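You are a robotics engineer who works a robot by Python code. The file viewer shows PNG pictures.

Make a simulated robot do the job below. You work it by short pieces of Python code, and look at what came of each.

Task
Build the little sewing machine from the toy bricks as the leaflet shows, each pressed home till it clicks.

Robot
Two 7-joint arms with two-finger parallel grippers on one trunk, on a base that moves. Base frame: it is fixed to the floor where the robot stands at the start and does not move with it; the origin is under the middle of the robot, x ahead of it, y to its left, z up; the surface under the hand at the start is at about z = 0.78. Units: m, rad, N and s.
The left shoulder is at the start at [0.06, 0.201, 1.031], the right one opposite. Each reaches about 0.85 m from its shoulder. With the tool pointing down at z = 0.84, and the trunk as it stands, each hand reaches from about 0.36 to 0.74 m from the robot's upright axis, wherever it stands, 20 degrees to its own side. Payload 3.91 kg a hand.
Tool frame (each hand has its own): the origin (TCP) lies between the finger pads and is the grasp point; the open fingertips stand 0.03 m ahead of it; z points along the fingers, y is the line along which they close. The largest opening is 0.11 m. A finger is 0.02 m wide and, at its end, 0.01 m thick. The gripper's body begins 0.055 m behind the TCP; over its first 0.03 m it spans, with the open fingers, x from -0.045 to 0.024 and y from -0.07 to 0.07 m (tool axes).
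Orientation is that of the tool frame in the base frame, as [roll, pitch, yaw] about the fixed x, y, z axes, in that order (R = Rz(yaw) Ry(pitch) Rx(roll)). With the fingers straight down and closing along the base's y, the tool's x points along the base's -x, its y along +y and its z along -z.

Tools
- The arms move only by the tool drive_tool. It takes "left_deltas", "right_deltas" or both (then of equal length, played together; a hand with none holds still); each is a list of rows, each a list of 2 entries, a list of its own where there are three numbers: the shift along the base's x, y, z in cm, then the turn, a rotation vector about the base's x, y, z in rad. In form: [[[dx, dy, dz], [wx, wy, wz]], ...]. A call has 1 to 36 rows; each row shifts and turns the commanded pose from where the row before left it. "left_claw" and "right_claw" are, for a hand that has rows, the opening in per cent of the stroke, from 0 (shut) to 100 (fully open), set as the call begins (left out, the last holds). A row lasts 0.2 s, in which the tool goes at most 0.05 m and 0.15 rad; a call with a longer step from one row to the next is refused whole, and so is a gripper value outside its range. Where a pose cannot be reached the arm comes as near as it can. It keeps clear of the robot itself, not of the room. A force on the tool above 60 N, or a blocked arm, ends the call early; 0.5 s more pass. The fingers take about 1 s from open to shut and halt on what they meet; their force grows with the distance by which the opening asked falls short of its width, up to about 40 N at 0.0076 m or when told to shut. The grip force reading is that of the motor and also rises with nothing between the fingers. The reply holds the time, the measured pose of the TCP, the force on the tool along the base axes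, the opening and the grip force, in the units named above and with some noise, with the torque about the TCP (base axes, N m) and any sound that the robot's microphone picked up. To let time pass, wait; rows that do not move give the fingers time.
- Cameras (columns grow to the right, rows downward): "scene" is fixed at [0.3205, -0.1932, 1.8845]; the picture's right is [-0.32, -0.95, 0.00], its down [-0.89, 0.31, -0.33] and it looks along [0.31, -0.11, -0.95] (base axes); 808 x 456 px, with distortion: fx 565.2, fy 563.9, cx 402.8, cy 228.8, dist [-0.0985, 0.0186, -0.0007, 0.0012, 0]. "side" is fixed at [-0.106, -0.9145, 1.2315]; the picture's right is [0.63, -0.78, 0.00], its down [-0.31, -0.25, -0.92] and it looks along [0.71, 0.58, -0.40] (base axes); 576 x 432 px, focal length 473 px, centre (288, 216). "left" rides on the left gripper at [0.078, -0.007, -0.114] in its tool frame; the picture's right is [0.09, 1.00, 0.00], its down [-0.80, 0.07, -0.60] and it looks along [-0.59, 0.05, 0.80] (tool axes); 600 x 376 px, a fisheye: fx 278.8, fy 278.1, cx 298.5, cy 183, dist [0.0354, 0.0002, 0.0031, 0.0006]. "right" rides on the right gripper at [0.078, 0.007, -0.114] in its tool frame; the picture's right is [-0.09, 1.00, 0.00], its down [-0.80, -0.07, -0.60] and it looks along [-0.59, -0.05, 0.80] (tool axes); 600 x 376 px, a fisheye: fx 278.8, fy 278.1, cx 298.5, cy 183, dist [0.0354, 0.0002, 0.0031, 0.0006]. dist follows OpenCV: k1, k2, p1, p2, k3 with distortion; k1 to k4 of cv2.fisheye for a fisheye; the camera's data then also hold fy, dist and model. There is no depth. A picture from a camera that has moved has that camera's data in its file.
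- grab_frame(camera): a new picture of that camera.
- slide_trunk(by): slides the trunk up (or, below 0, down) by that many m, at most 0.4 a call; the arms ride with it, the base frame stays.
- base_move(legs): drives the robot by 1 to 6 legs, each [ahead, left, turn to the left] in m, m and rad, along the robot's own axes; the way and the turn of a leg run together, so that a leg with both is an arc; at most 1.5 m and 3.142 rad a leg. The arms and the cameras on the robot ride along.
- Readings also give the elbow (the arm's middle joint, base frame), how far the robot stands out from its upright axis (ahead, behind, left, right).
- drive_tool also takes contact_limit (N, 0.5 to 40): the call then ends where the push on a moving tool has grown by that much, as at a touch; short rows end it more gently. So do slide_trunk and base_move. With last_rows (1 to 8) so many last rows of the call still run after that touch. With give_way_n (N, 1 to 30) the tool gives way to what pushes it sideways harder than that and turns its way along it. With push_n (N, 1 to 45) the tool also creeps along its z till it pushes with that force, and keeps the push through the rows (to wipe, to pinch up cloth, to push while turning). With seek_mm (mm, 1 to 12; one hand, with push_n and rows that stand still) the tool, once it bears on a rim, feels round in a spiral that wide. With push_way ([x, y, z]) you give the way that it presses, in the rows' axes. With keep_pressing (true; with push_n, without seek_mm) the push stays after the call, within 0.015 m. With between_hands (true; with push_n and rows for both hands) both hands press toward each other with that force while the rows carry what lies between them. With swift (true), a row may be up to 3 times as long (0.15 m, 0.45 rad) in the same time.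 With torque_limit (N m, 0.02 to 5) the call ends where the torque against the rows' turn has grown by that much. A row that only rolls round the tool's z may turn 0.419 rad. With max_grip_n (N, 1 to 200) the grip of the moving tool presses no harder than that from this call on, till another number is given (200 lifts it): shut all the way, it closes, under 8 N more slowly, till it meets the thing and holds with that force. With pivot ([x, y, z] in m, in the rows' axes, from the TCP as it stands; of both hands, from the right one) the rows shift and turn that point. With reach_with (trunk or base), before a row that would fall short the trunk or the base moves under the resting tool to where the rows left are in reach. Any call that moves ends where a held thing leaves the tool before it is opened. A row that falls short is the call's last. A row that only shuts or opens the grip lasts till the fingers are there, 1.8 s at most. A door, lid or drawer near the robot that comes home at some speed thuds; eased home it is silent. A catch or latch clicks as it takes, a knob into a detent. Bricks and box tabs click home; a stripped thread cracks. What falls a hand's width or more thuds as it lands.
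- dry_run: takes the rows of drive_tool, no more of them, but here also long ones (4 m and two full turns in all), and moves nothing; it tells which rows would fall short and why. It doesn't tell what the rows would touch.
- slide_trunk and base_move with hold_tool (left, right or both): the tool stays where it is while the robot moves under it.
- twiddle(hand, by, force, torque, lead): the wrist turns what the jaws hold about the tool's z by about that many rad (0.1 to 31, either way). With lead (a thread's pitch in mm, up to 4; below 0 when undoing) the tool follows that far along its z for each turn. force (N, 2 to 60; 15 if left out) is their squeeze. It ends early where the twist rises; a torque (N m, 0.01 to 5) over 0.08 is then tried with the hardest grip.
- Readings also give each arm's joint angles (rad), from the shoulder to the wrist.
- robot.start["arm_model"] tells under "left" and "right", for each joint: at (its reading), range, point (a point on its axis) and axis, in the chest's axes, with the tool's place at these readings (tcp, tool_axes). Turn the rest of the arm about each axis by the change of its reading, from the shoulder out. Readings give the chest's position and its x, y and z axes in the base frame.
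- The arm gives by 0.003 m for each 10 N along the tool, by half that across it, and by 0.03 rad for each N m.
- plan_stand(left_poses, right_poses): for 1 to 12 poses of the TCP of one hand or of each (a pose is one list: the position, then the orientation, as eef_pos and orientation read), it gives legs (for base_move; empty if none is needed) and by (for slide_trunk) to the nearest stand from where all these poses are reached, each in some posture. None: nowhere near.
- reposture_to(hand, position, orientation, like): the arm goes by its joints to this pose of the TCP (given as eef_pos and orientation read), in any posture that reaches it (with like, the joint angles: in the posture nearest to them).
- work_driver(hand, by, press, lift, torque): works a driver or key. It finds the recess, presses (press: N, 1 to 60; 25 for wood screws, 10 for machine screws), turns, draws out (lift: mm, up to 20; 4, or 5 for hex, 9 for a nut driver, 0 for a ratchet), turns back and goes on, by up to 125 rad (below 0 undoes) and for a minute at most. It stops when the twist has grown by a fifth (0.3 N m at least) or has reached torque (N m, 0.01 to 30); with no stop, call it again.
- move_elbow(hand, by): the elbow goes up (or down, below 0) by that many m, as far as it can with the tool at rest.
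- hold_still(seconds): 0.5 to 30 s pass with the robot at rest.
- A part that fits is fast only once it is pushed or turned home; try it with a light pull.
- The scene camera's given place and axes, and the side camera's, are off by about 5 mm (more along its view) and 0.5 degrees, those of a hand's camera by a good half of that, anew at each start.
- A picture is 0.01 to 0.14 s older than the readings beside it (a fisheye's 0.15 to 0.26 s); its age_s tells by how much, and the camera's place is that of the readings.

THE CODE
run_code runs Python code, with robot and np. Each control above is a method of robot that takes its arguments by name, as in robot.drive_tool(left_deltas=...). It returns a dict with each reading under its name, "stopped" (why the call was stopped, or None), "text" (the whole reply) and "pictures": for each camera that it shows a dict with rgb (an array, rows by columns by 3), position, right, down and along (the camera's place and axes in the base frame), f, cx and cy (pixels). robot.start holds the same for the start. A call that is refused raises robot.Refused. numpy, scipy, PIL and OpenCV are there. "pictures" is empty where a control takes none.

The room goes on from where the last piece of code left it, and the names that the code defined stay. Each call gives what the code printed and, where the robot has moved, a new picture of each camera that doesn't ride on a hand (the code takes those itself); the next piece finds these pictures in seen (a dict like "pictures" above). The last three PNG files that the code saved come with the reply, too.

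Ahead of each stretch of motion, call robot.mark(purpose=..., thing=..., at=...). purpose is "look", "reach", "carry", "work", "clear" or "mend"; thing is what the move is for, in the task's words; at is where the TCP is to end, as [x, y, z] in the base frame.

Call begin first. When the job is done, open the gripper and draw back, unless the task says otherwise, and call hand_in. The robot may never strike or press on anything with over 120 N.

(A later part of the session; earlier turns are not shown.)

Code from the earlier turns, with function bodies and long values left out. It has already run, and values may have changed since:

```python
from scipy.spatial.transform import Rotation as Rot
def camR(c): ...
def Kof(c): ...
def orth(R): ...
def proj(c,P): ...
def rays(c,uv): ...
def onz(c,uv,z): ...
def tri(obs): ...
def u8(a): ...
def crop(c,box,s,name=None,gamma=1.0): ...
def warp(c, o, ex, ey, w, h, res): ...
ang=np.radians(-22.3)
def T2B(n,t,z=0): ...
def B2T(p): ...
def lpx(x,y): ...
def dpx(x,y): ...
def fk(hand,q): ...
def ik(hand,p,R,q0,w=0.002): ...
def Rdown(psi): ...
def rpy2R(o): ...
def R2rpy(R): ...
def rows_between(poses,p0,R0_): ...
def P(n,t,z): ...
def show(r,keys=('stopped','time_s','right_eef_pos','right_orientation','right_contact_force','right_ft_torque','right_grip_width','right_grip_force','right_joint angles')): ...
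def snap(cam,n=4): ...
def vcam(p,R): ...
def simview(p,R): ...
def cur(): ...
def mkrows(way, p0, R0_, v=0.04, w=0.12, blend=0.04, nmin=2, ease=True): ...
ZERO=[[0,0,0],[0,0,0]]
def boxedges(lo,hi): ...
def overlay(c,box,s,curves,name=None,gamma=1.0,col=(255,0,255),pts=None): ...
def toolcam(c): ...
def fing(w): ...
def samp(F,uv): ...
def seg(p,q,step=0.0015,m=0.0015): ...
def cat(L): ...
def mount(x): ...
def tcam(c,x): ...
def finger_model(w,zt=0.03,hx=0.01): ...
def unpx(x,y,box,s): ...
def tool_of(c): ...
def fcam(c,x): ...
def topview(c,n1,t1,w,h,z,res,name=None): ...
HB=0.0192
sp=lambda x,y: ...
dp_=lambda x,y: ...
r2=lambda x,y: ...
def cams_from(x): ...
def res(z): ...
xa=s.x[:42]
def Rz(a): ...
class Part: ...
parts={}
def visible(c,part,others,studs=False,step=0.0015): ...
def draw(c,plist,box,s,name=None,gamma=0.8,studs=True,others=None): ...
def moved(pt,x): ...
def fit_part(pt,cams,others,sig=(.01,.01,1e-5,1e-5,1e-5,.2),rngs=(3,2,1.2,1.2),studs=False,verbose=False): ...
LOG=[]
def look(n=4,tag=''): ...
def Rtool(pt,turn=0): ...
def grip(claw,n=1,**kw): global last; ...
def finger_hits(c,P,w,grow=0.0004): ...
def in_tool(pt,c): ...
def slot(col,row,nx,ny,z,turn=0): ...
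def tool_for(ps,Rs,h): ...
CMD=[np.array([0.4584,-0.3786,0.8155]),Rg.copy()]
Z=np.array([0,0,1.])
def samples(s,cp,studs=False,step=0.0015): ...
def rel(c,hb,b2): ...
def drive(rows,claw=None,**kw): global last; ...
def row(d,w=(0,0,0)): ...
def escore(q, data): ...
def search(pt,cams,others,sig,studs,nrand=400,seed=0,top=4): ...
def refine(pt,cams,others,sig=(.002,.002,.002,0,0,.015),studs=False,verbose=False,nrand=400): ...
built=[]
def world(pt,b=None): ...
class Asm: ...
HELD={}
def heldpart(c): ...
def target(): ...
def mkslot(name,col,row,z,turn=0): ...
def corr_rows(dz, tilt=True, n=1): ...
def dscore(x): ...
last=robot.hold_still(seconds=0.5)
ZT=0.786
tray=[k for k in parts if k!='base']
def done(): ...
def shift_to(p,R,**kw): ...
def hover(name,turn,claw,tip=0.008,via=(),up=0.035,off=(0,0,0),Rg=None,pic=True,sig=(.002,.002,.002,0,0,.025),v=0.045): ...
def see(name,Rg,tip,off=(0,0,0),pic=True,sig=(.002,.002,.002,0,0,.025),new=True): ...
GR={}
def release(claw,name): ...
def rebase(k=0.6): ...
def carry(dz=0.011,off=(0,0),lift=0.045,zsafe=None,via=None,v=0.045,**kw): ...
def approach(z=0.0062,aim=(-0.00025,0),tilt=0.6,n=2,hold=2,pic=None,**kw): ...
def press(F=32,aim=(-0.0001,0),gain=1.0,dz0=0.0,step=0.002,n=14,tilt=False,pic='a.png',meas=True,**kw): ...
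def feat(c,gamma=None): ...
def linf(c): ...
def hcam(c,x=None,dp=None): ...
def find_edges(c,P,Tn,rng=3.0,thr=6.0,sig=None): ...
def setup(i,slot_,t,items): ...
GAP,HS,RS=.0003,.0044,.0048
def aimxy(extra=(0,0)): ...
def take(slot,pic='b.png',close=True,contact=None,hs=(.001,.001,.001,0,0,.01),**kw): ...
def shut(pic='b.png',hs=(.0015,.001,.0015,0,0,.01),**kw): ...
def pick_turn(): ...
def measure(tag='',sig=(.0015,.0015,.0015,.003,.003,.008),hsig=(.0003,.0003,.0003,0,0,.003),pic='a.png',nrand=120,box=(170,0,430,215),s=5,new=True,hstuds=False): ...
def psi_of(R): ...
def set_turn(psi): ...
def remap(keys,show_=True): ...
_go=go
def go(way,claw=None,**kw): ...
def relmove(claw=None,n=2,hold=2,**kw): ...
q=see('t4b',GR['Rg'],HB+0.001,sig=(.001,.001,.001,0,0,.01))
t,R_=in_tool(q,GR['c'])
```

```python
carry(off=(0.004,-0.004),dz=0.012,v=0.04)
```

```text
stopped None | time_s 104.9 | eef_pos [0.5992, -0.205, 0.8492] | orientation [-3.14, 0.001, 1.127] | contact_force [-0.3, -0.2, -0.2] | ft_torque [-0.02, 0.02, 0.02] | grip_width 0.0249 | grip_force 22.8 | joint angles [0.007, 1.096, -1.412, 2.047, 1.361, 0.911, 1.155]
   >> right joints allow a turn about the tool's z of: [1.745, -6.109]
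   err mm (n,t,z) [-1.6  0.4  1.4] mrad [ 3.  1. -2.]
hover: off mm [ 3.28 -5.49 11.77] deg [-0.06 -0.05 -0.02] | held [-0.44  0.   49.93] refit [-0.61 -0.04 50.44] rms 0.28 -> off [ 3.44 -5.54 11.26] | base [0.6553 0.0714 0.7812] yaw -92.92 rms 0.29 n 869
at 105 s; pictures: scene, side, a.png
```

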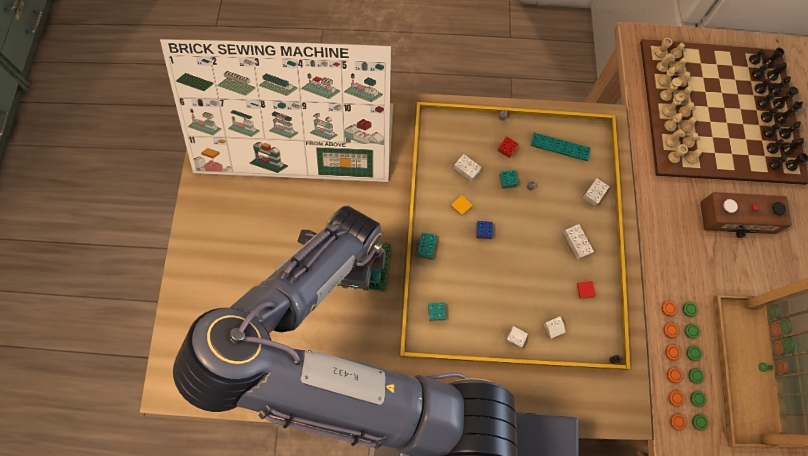

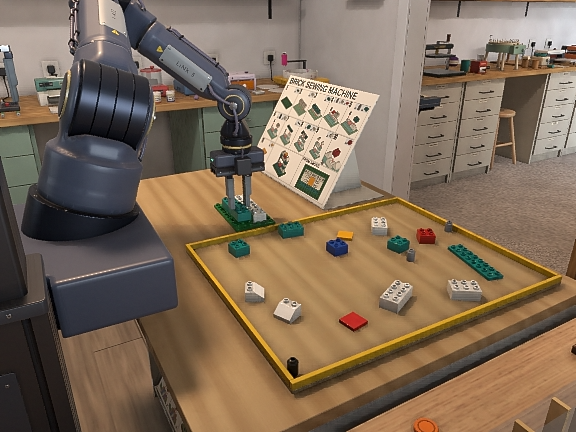

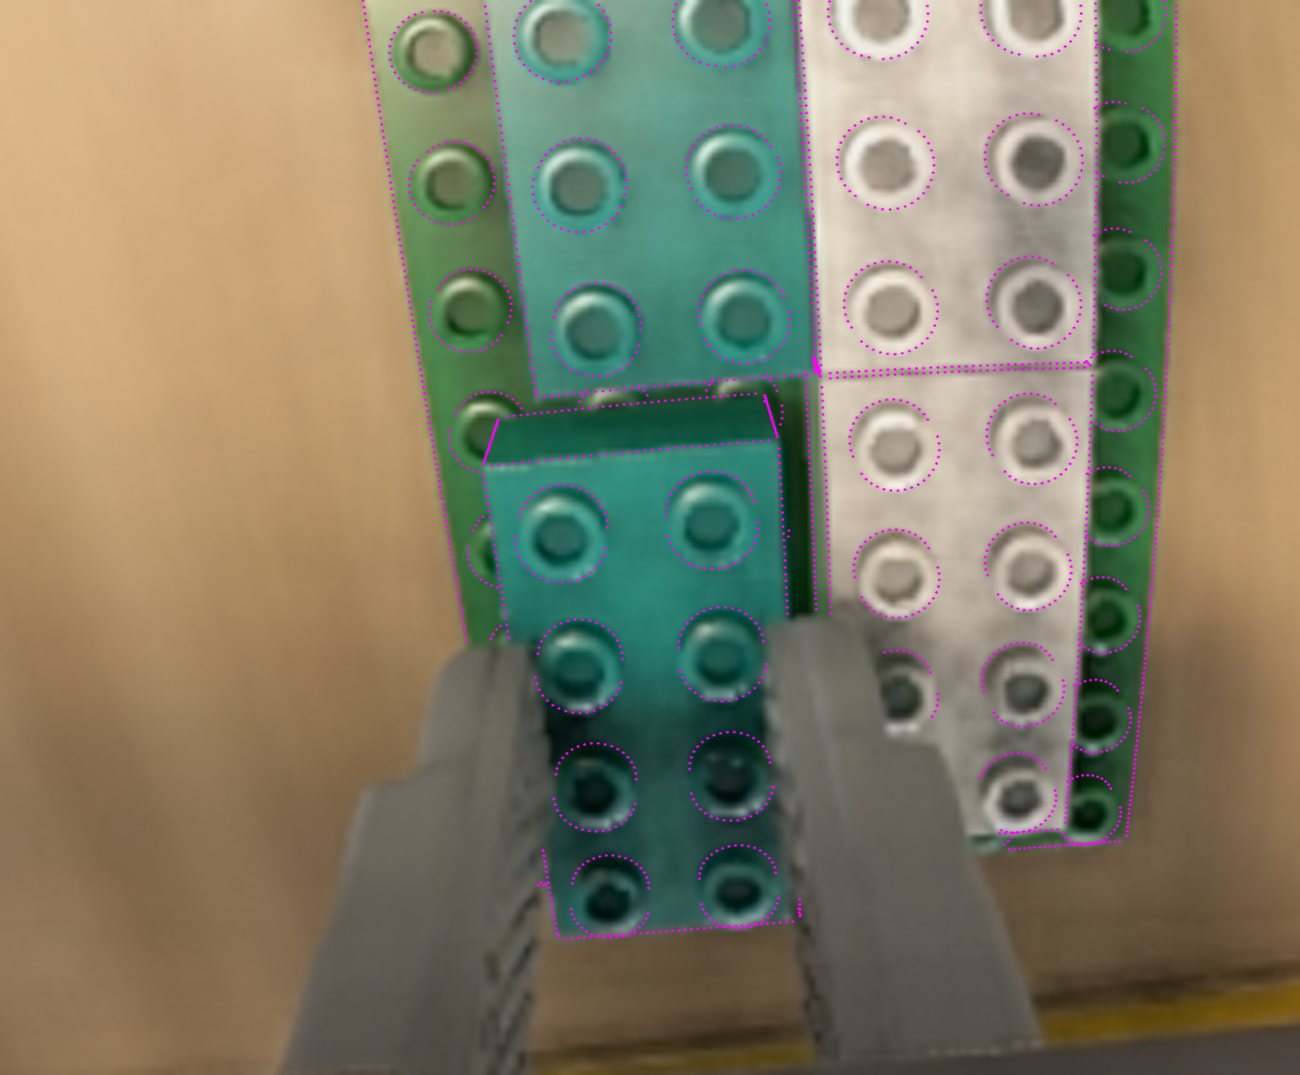

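```python
HELD['t']=(HELD['t']+HELD['refit'][0])/2; HELD['e'][0]+=0.00008; HELD['e'][2]-=0.00025
approach(z=0.0066,aim=(-0.0001,0.0001),n=3)
```

```text
stopped None | time_s 106.0 | eef_pos [0.6074, -0.2052, 0.8443] | orientation [-3.137, 0.003, 1.129] | contact_force [-1.4, -0.2, -1.0] | ft_torque [-0.01, 0.02, -0.01] | grip_width 0.0249 | grip_force 22.3 | joint angles [0.03, 1.107, -1.398, 2.018, 1.361, 0.915, 1.164]
   >> right joints allow a turn about the tool's z of: [1.745, -6.109]
   moved mm [ 7.7  2.9 -4.9]
near: off mm [0.54 0.42 6.87] deg [-0.09 -0.04 -0.06] | held [-0.52 -0.02 50.19] refit [-0.51  0.14 50.05] rms 0.30 -> off [0.53 0.58 7.  ] | base [0.6566 0.0717 0.7808] yaw -92.77 rms 0.31 n 851
at 106 s; pictures: scene, side
```

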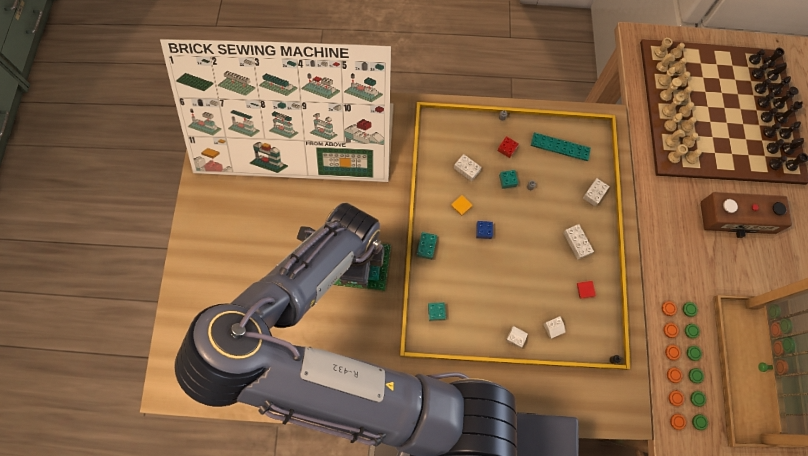

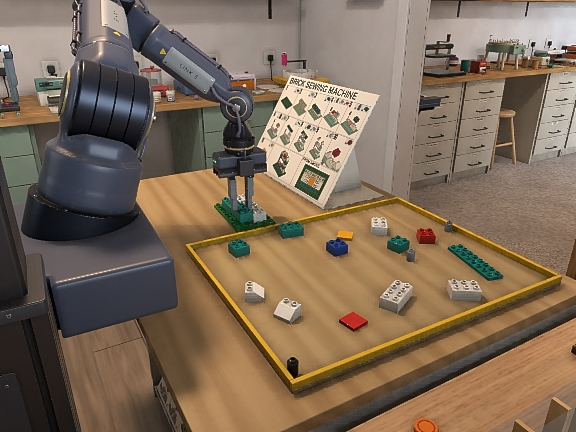

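```python
press(F=9,aim=(0.0002,0.0001),step=0.001,n=10)
```

```text
stopped stopped in row 8 (right hand): the force on the tool changed by as much as was asked; the commanded pose now lies on the row's line, as far along as the tool got | time_s 108.1 | eef_pos [0.6077, -0.2051, 0.8399] | orientation [-3.137, 0.003, 1.129] | contact_force [-0.1, 0.2, -0.7] | ft_torque [-0.05, 0.02, 0.0] | grip_width 0.0249 | grip_force 21.9 | joint angles [0.037, 1.11, -1.388, 2.012, 1.368, 0.908, 1.162]
   >> right joints allow a turn about the tool's z of: [1.745, -6.109]
   >> stopped in row 8 (right hand): the force on the tool changed by as much as was asked; the commanded pose now lies on the row's line, as far along as the tool got
   moved mm [ 0.2  0.2 -4.4]
pressed: off mm [-0.07  0.2   3.58] deg [-0.15 -0.14  0.17] | held [-0.52 -0.02 50.19] refit [-0.58  0.29 50.13] rms 0.30 -> off [-0.02  0.51  3.64] | base [0.6572 0.0713 0.7798] yaw -93.00 rms 0.30 n 849
at 108 s; pictures: scene, side, a.png
```

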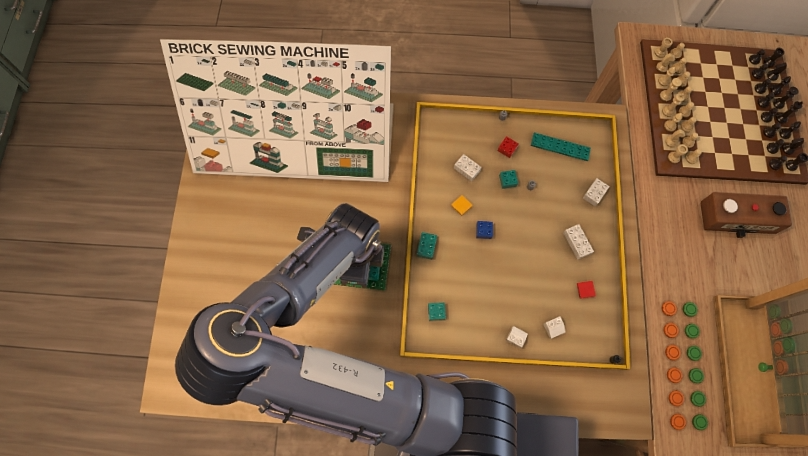

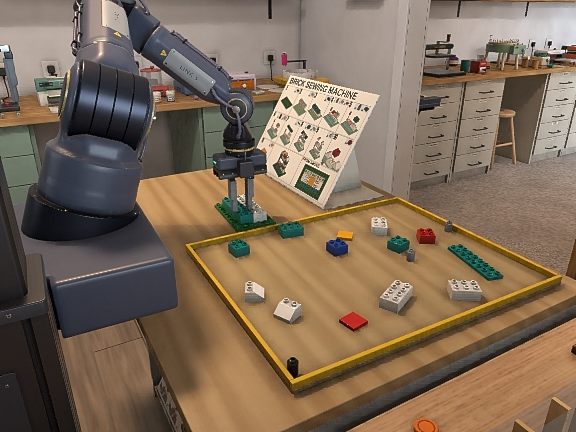

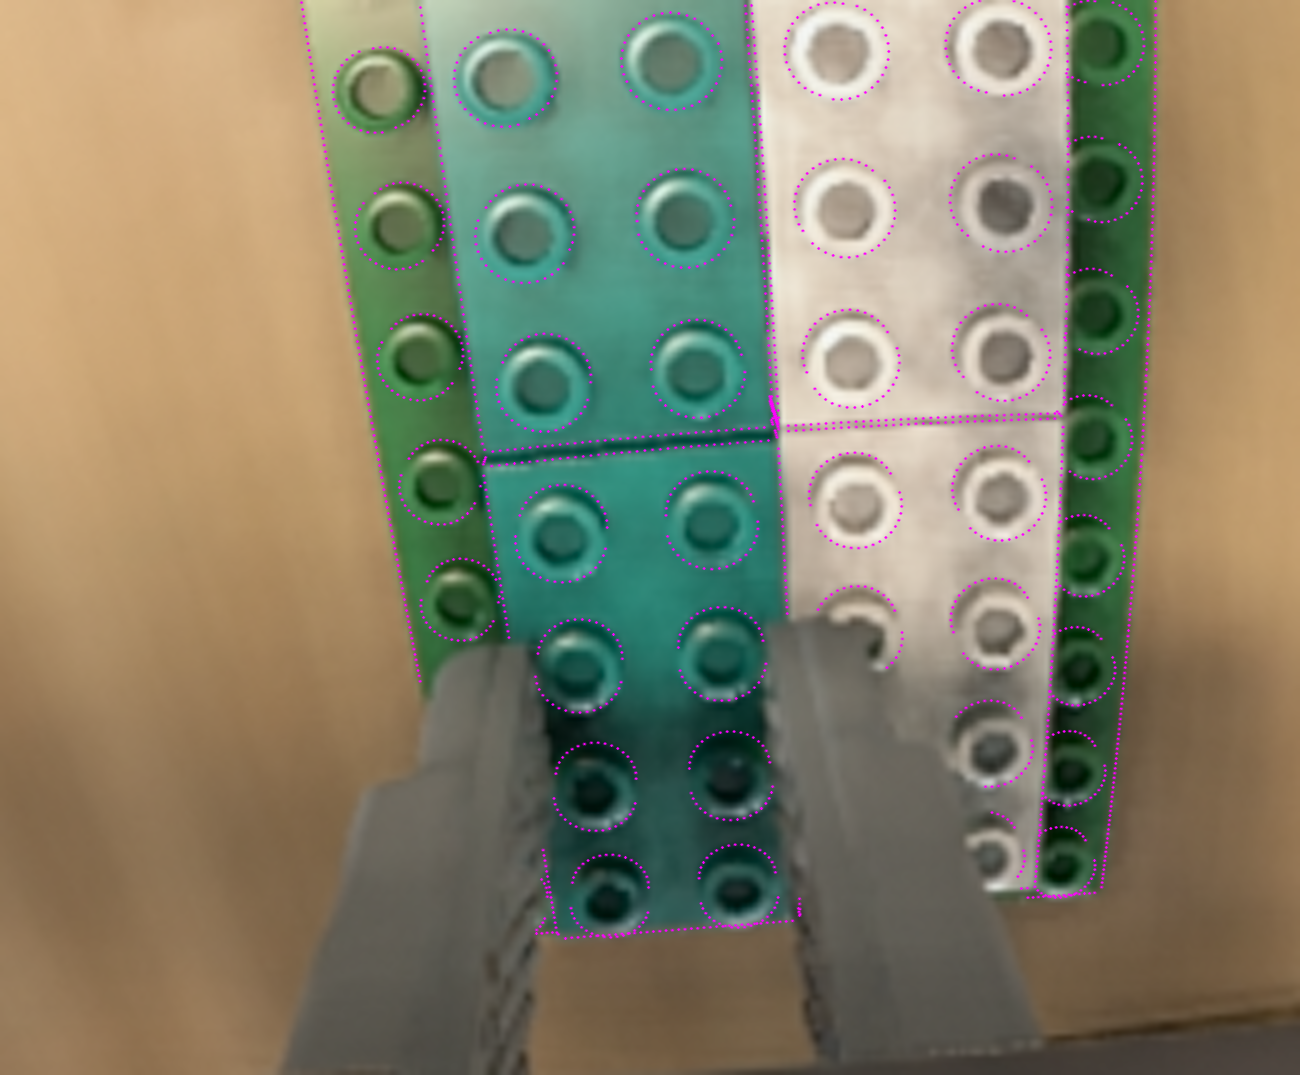

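```python
def asm_check(tag,extra=None,sig=(.002,.002,.002,.003,.003,.01),pic='a.png',box=(170,0,430,215),s=5,hs=(.0005,.0005,.002,0,0,.004)):
    c=look(4,tag); b=parts['base']
    oth=[world(extra)] if extra is not None else []
    A=refine(Asm(b,built),[c],oth,sig=sig,studs=True,nrand=250); b.p,b.R=A.p.copy(),A.R.copy()
    msg='%s: base %s yaw %.2f rms %.2f n %d'%(tag,B2T(b.p),np.degrees(b.yaw-ang),A.rms,A.N); h=None
    if extra is not None:
        h=refine(world(extra),[c],[A],sig=hs,studs=True,nrand=150); sl=HELD['slot']
        msg+=' | part off %s rms %.2f in tool %s'%(((h.p-b.W(sl.p))@b.R*1000).round(2),h.rms,(in_tool(h,c)[0]*1000).round(1))
    print(msg)
    if pic: draw(c,[A]+([h] if h is not None else []),box,s,pic)
    return c,h
robot.mark(purpose='work',thing='teal 2x4 brick',at=(cur()[0]+Z*0.0003).tolist())
drive([ZERO],claw=27.5,max_grip_n=200)
drive([row([0,0,0.0045]),row([0,0,0.0035])])
drive([ZERO],claw=8)
x_=HELD['slot'].copy(); x_.p=x_.p+[0,0,0.0036]
c,h=asm_check('loose t4b',x_)
```

```text
stopped None | time_s 108.9 | eef_pos [0.6082, -0.2041, 0.8401] | orientation [-3.136, 0.005, 1.129] | contact_force [-1.1, -0.6, 0.2] | ft_torque [-0.03, 0.0, 0.0] | grip_width 0.0307 | grip_force 0.1 | joint angles [0.035, 1.112, -1.388, 2.011, 1.365, 0.908, 1.168]
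   >> right joints allow a turn about the tool's z of: [1.745, -6.109]
   moved mm [0.1 1.1 0.2]
stopped None | time_s 109.8 | eef_pos [0.6069, -0.2045, 0.8487] | orientation [-3.136, 0.004, 1.129] | contact_force [-0.6, 0.3, 0.7] | ft_torque [-0.01, -0.03, -0.01] | grip_width 0.0307 | grip_force 0.0 | joint angles [0.019, 1.096, -1.408, 2.019, 1.342, 0.916, 1.178]
   >> right joints allow a turn about the tool's z of: [1.745, -6.109]
   moved mm [-1.1 -0.9  8.6]
stopped None | time_s 110.5 | eef_pos [0.6066, -0.2049, 0.849] | orientation [3.138, 0.004, 1.126] | contact_force [-0.3, 0.0, -0.8] | ft_torque [0.01, 0.01, -0.02] | grip_width 0.0095 | grip_force 0.1 | joint angles [0.014, 1.096, -1.41, 2.025, 1.347, 0.908, 1.173]
   >> right joints allow a turn about the tool's z of: [1.745, -6.109]
   moved mm [-0.1 -0.5  0.3]
loose t4b: base [0.657  0.072  0.7805] yaw -93.18 rms 0.30 n 949 | part off [-0.15  0.17  3.88] rms 0.25 in tool [ 0.7  0.2 58.2]
at 111 s; pictures: scene, side, a.png
```

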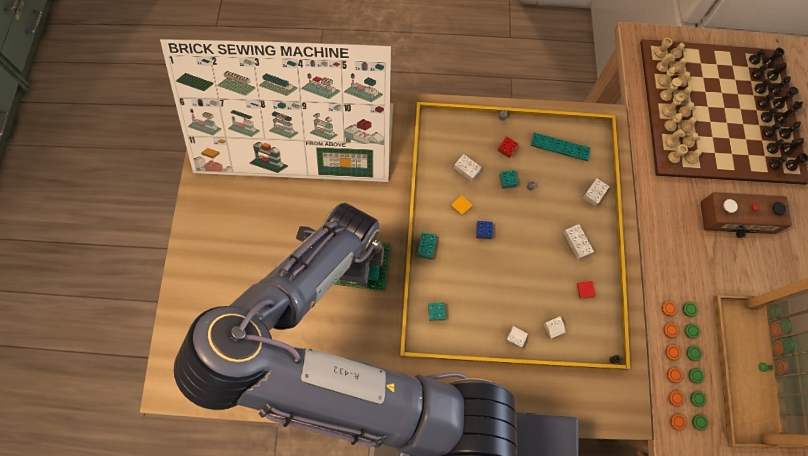

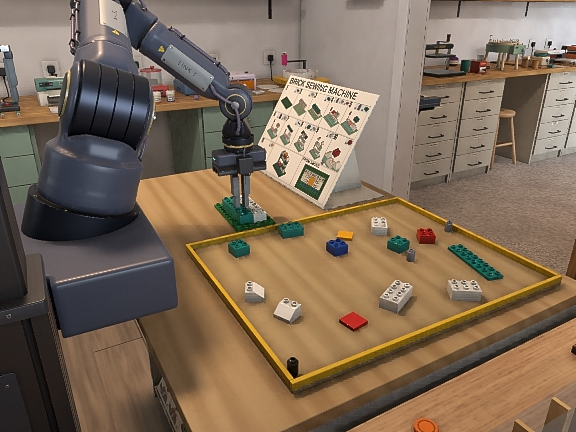

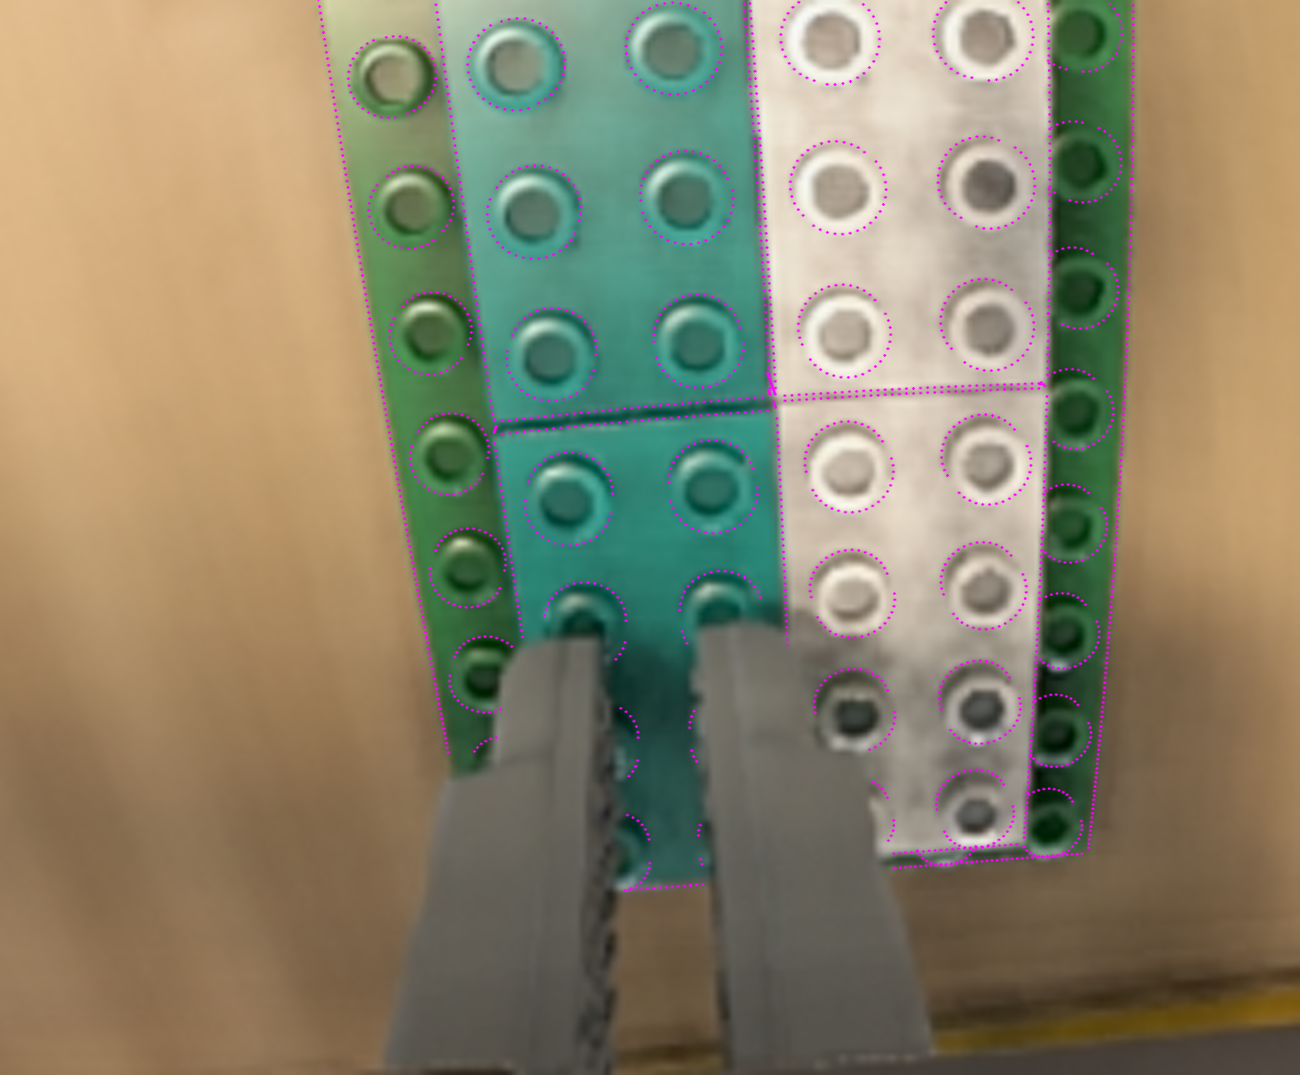

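```python
drive([row([0,0,-0.002])]*16,contact_limit=30)
c,h=asm_check('home t4b',HELD['slot'].copy())
```

```text
stopped stopped in row 11 (right hand): the force on the tool changed by as much as was asked; the commanded pose now lies on the row's line, as far along as the tool got | time_s 113.3 | eef_pos [0.6082, -0.2044, 0.8393] | orientation [3.141, -0.001, 1.128] | contact_force [0.9, 1.5, 3.2] | ft_torque [0.02, -0.02, 0.02] | grip_width 0.0095 | grip_force 0.0 | joint angles [0.038, 1.1, -1.377, 2.016, 1.37, 0.89, 1.161]
   >> right joints allow a turn about the tool's z of: [1.745, -6.109]
   >> heard: click
   >> stopped in row 11 (right hand): the force on the tool changed by as much as was asked; the commanded pose now lies on the row's line, as far along as the tool got
   moved mm [ 1.3  1.1 -9.7]
home t4b: base [0.6567 0.072  0.78  ] yaw -93.10 rms 0.30 n 915 | part off [-0.22  0.11  0.65] rms 0.32 in tool [-0.6 -1.1 52.3]
at 113 s; pictures: scene, side, a.png
```

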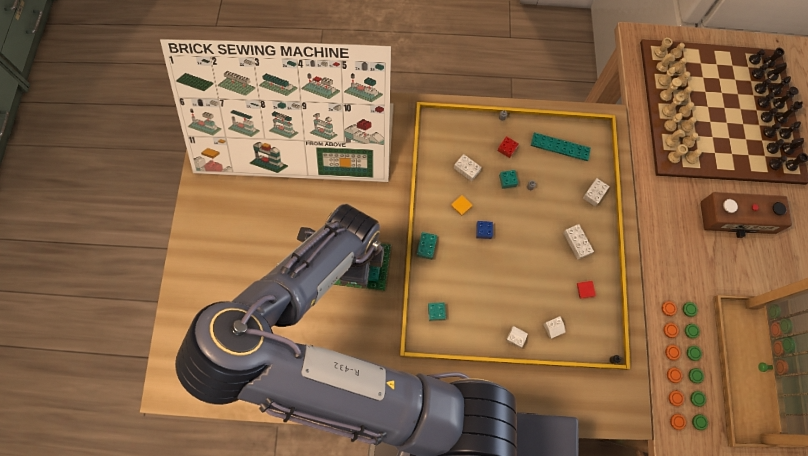

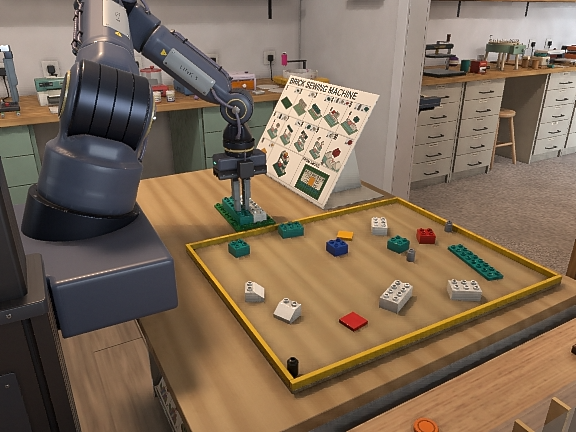

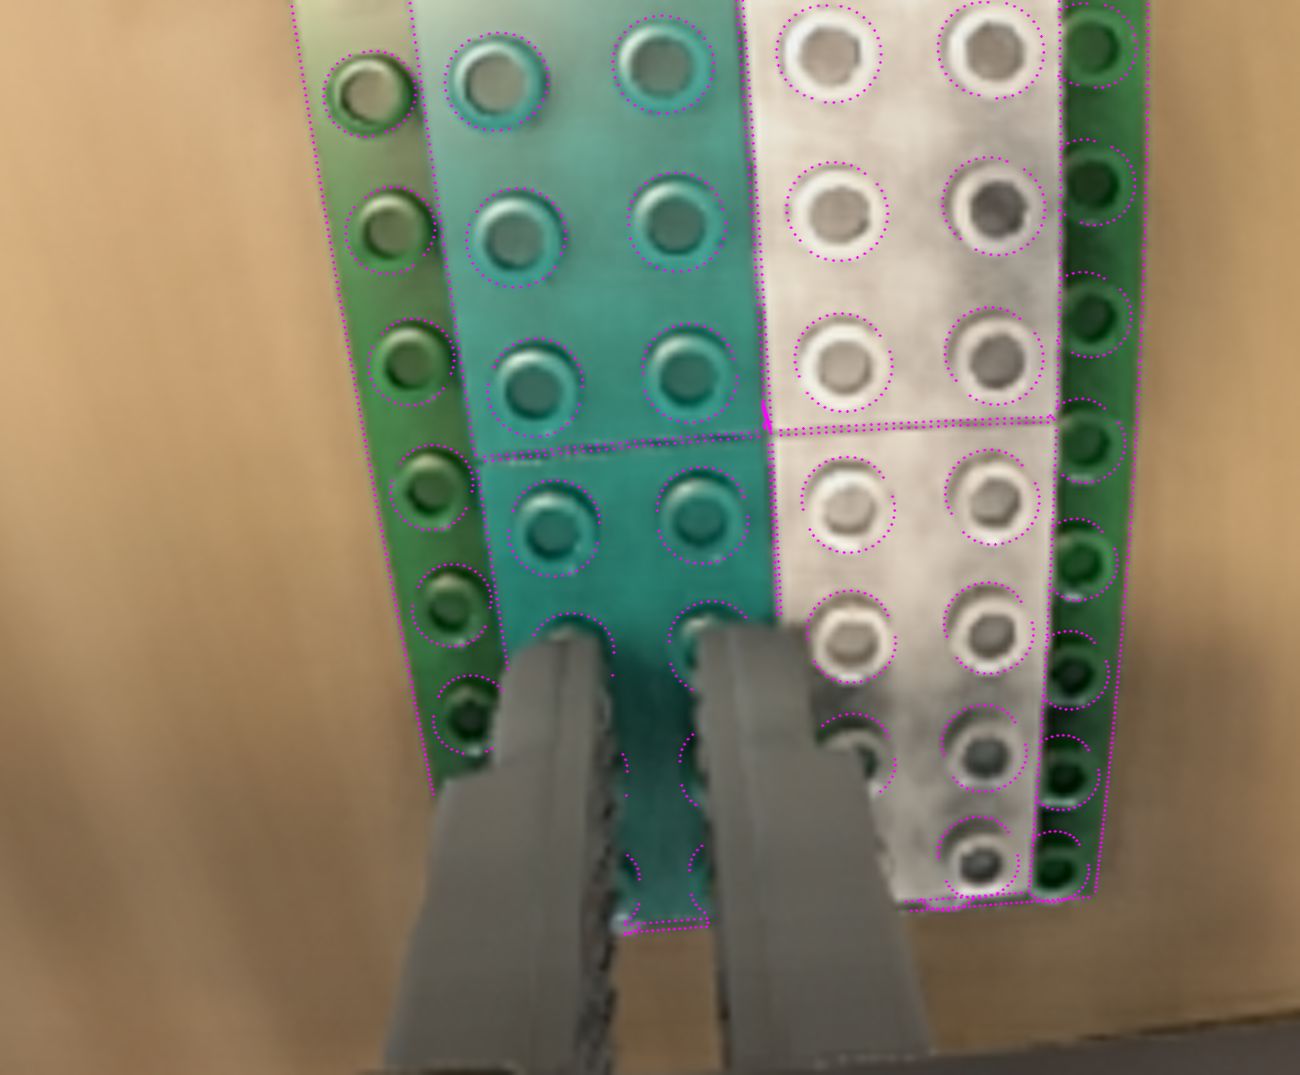

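```python
done(); rebase(0.5); TIP=0.0294
Rg=Rdown(ang+np.radians(87))
robot.mark(purpose='clear',thing='teal 2x4 brick',at=(CMD[0]+Z*0.04).tolist())
q=hover('gA',0,30,tip=0.0075,up=0.024,Rg=Rg,via=[(CMD[0]+Z*0.04,CMD[1])],sig=(.002,.002,.0003,0,0,0))
c=GR['c']; q2=refine(parts['t2b'],[c],[q],sig=(.002,.002,.002,0,0,.02),studs=True,verbose=True); print(q2.p)
draw(c,[q,q2],(240,0,400,160),7,'a.png'); crop(c,(265,70,335,150),12,'b.png',0.8)
```

```text
stopped None | time_s 116.1 | eef_pos [0.6715, -0.5955, 0.8477] | orientation [3.141, -0.001, 1.128] | contact_force [0.0, 0.4, -0.3] | ft_torque [0.01, 0.04, -0.04] | grip_width 0.0333 | grip_force 0.1 | joint angles [1.239, 1.049, -1.251, 1.323, 1.269, 1.21, 0.679]
   >> right joints allow a turn about the tool's z of: [2.269, -4.712]
   err mm (n,t,z) [ 0.2 -0.4  0.2] mrad [ 1. -1. -1.]
gA moved mm [ 0.48  1.43 -0.37] deg [-0. -0. -0.] rms 0.37 54
   z 0.7856
t2b moved mm [ 0.1   1.   -0.08] deg [-0.    0.    0.78] rms 0.41 200
[ 0.6994 -0.5534  0.7859]
at 116 s; pictures: scene, side, a.png, b.png
```

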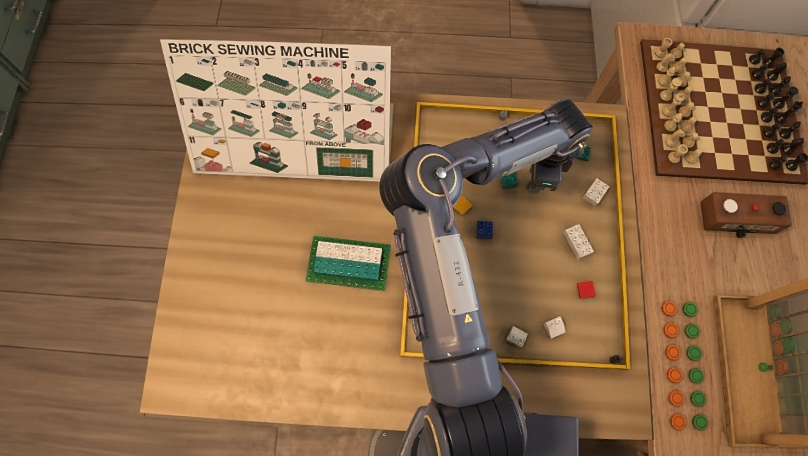

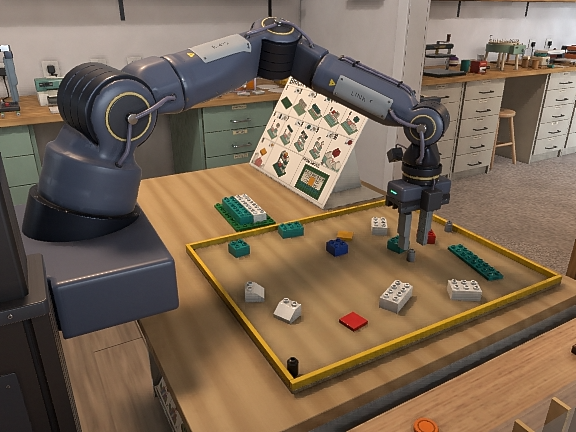

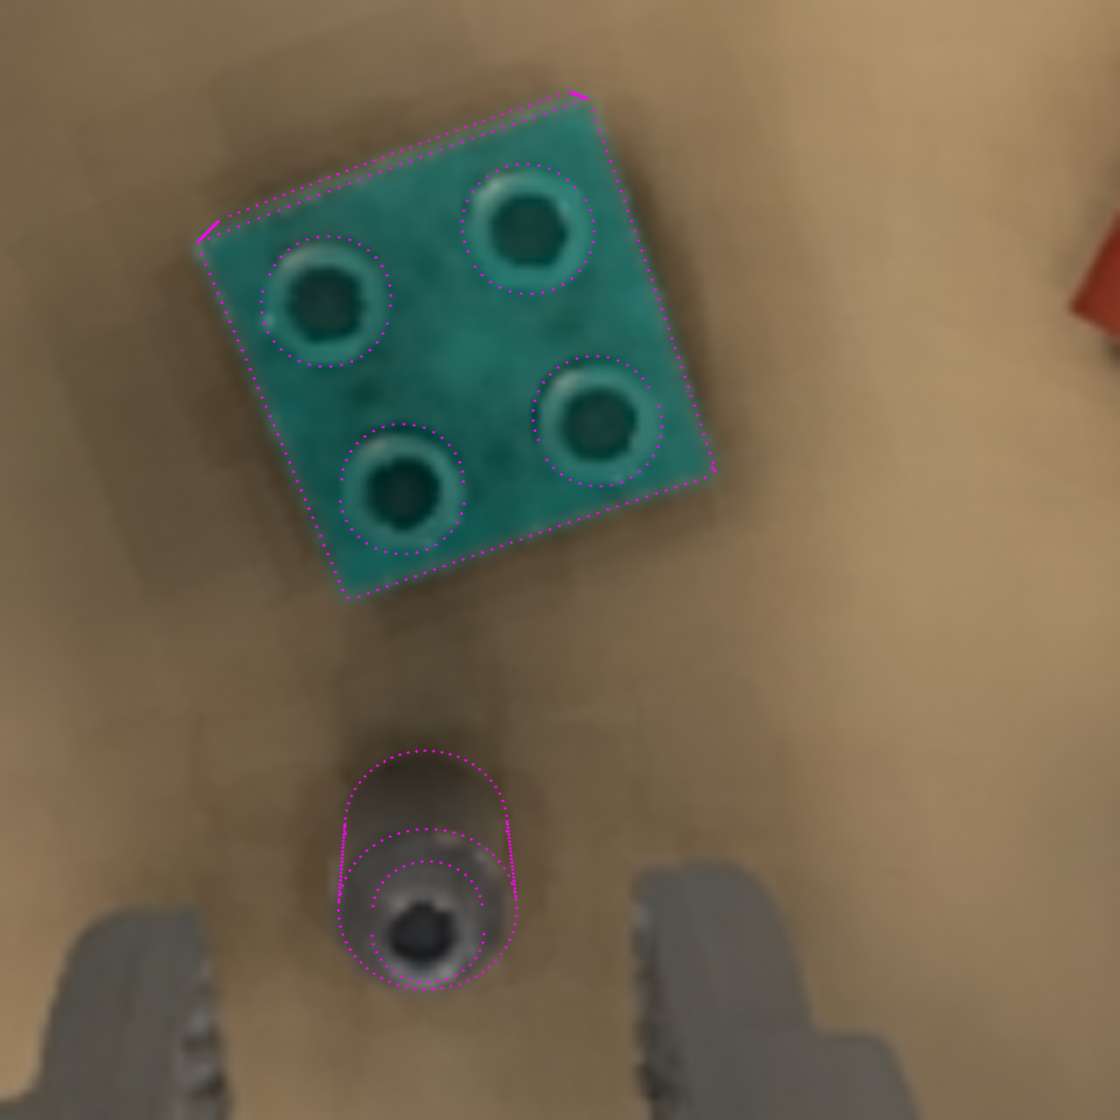

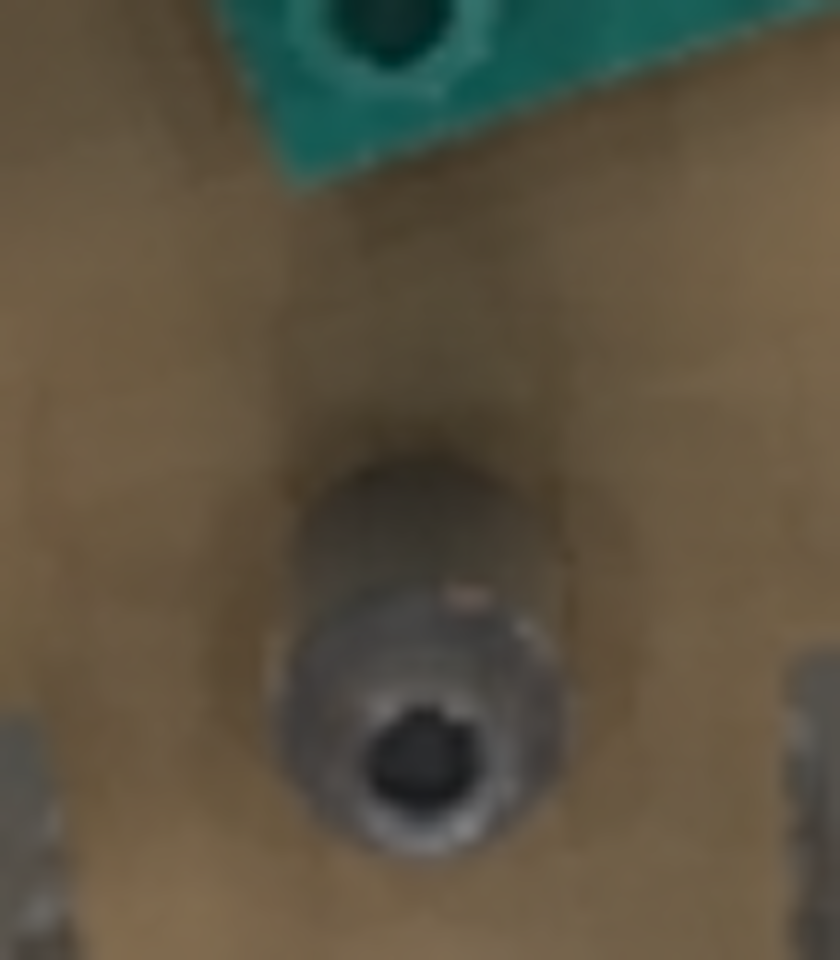

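```python
def hole_fit(c,pt,others):
    # radial edge positions round each visible stud hole -> radius and apparent heights of near and far rim
    out=[]
    for q_ in pt.studs():
        cl=(c['position']-pt.p)@pt.R; v=(cl-q_)[:2]; tanv=np.linalg.norm(v)/(cl-q_)[2]; a0=np.arctan2(v[1],v[0])
        t=a0+np.arange(24)*2*np.pi/24; Pl=q_+np.c_[0.003*np.cos(t),0.003*np.sin(t),0*t+0.0035]; Tl=np.c_[-np.sin(t),np.cos(t),0*t]
        Pw=pt.W(Pl)
        if finger_hits(c,Pw,c['w']).any() or any(o.hits(Pw,c['position']).any() for o in others): continue
        e,n,ok,g=find_edges(c,Pw,Tl@pt.R.T,1.6)
        if ok.sum()<20: continue
        X=(onz(c,e,Pw[0,2])-pt.W(q_))@pt.R; r=np.hypot(X[:,0],X[:,1])
        out.append((tanv,r[[23,0,1]].mean()*1000,r[[11,12,13]].mean()*1000,r[[5,6,7,17,18,19]].mean()*1000,np.median(g)))
    return np.array(out)
print(hole_fit(c,q2,[]).round(2)); print(hole_fit(c,q,[]).round(2))
for i in [j for j,l in enumerate(LOG) if l['tag']=='hover t4b'][-1:]:
    cc=hcam(LOG[i]); qq=refine(parts['t4b'],[cc],[],sig=(.002,.002,.001,0,0,.01)); print(hole_fit(cc,qq,[]).round(2))
cc=hcam(LOG[-2]); print(LOG[-2]['tag'])
for it in built[:3]: print(it.name); print(hole_fit(cc,world(it),[]).round(2))
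```

```text
[[ 0.23  2.94  3.15  3.03 33.07]
 [ 0.14  2.89  3.2   3.02 32.2 ]
 [ 0.21  3.15  3.13  3.05 36.39]
 [ 0.11  3.31  3.12  2.84 34.29]]
[[ 0.47  2.34  2.32  2.93 29.89]]
[[ 0.7   2.78  3.26  2.93 41.66]
 [ 0.71  2.35  1.39  2.94 35.24]
 [ 0.59  2.53  3.53  2.89 26.97]
 [ 0.6   2.48  3.26  2.89 28.47]
 [ 0.48  2.8   3.19  2.85 18.54]
 [ 0.49  2.74  3.38  2.7  19.43]
 [ 0.37  2.67  3.23  2.82 28.19]
 [ 0.38  2.7   3.35  2.81 26.82]]
home t4b
w4a
[[ 0.13  2.89  3.    3.   55.75]
 [ 0.24  2.85  3.19  2.99 67.63]
 [ 0.19  2.75  3.32  3.1  61.2 ]
 [ 0.27  2.8   3.25  3.06 73.68]
 [ 0.28  2.79  3.3   2.97 62.65]
 [ 0.34  2.66  3.38  3.04 64.09]]
w4b
[[ 0.38  2.56  3.32  2.95 46.41]
 [ 0.43  2.63  3.43  2.96 66.65]
 [ 0.48  2.69  2.78  3.07 59.32]
 [ 0.52  2.47  3.49  2.9  73.95]
 [ 0.62  2.45  3.75  2.96 55.87]
 [ 0.73  2.44  3.75  2.81 62.7 ]]
t4a
[[ 0.1   3.02  3.25  2.89 39.24]
 [ 0.03  2.98  3.36  3.09 36.74]
 [ 0.17  2.81  3.45  3.08 46.94]
 [ 0.14  2.97  3.3   3.01 45.49]
 [ 0.27  2.89  3.33  3.05 51.  ]
 [ 0.25  2.95  3.54  2.96 45.52]]
at 116 s; pictures: none, as the robot has not moved
```

```python
def samples(s,cp,studs=False,step=0.0015):
    L=[seg(p,q,step,0.001) for p,q in s.lines(cp)]
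    if s.kind=='round': studs=True; step=min(step,0.0008)
    def circ(o,r,st):
        n=max(8,int(2*np.pi*r/st)); t=np.arange(n)*2*np.pi/n
        return np.array(o)+r*np.c_[np.cos(t),np.sin(t),0*t],np.c_[-np.sin(t),np.cos(t),0*t]
    for o,r in s.circles(False): L.append(circ(o,r,step))
    if studs:
        cl=(cp-s.p)@s.R
        for q in s.studs():
            v=(cl-q)[:2]; v=v/np.linalg.norm(v)
            for z,sg in ((HS,-1),(0.0001,1)):
                P_,T_=circ(q+[0,0,z],RS,step); k=((P_-q)[:,:2]@v)*sg>0; L.append((P_[k],T_[k]))
            P_,T_=circ(q+[0,0,HS-0.00005],0.003,step/(2 if s.kind=='round' else 1)); k=((P_-q)[:,:2]@v)>-0.0003; L.append((P_[k],T_[k]))
    return cat(L)
Part.samples=samples
q=refine(q,[c],[],sig=(.0007,.0007,0,0,0,0),verbose=True); GR['q']=q; GR['Rg']=Rg
def shut_round(ref=None,**kw):
    drive([ZERO],claw=0,**kw)
    c=look(6,'grip'); LOG[-1]['held']=c['held']=True; h=heldpart(c); zs=[ZT]
    for k in (ref or []):
        r_=refine(parts[k],[c],[h],sig=(.002,.002,.002,0,0,.02),studs=True); zs+=[r_.p[2]]; print(k,'floor z',r_.p[2].round(4),'rms %.2f'%r_.rms,r_.N)
    hf=refine(h,[c],[],sig=(.001,.0005,.0015,0,0,0),nrand=200); print('free',(in_tool(hf,c)[0]*1000).round(2),hf.p[2].round(4),'rms %.2f'%hf.rms)
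    z=np.mean(zs); d=c['position']-hf.p; h.p=hf.p+d*(z-hf.p[2])/d[2]
    h=refine(h,[c],[],sig=(.0005,.0005,0,0,0,0),nrand=60); HELD['t'],HELD['R']=in_tool(h,c)
    print('held',(HELD['t']*1000).round(2),'rms %.2f'%h.rms,h.N,'bottom z',h.p[2].round(4)); draw(c,[h],(255,90,345,190),9,'b.png'); rebase(0.3)
take(mkslot('gA',1,2,HB),close=False); shut_round(['t2b'])
set_turn(87)
carry(dz=0.011,hsig=(.0003,.0003,0,0,0,0),lift=0.04)
```

```text
gA moved mm [-0.45 -0.18 -0.  ] deg [ 0. -0. -0.] rms 0.31 146
stopped None | time_s 117.2 | eef_pos [0.6705, -0.5945, 0.8237] | orientation [3.141, 0.0, 1.128] | contact_force [-0.5, -0.3, 0.3] | ft_torque [0.01, -0.02, -0.01] | grip_width 0.0333 | grip_force 0.1 | joint angles [1.253, 1.087, -1.216, 1.314, 1.292, 1.169, 0.675]
   >> right joints allow a turn about the tool's z of: [2.269, -4.712]
   err mm (n,t,z) [-1.1 -1.1  0.6] mrad [-0. -1. -1.]
stopped None | time_s 118.2 | eef_pos [0.6705, -0.594, 0.8239] | orientation [-3.141, 0.001, 1.132] | contact_force [-0.2, 0.5, -1.3] | ft_torque [-0.01, -0.02, 0.03] | grip_width 0.0143 | grip_force 40.3 | joint angles [1.251, 1.087, -1.216, 1.314, 1.29, 1.168, 0.672]
   >> right joints allow a turn about the tool's z of: [2.269, -4.712]
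   moved mm [-0.2  0.5  0.2]
t2b floor z 0.7874 rms 0.28 190
free [-1.28 -0.38 38.84] 0.7851 rms 0.26
held [-0.3  -0.29 37.21] rms 0.33 136 bottom z 0.7867
psi now 87 -> at place 87
stopped None | time_s 121.5 | eef_pos [0.651, -0.1273, 0.8532] | orientation [-3.141, 0.001, 1.132] | contact_force [0.0, -0.5, 0.1] | ft_torque [-0.02, -0.03, 0.02] | grip_width 0.0143 | grip_force 40.0 | joint angles [-0.045, 1.175, -1.414, 1.782, 1.246, 0.997, 1.499]
   >> right joints allow a turn about the tool's z of: [1.571, -6.109]
   err mm (n,t,z) [-1.5  0.7 -0.8] mrad [-1.  1.  3.]
hover: off mm [-0.84 -0.71 10.44] deg [ 0.17 -0.28 -0.  ] | held [-0.3  -0.29 37.21] refit [-0.49 -0.22 37.21] rms 0.30 -> off [-0.66 -0.64 10.44] | base [0.6558 0.0718 0.7797] yaw -93.09 rms 0.27 n 1002
at 122 s; pictures: scene, side, b.png, a.png
```

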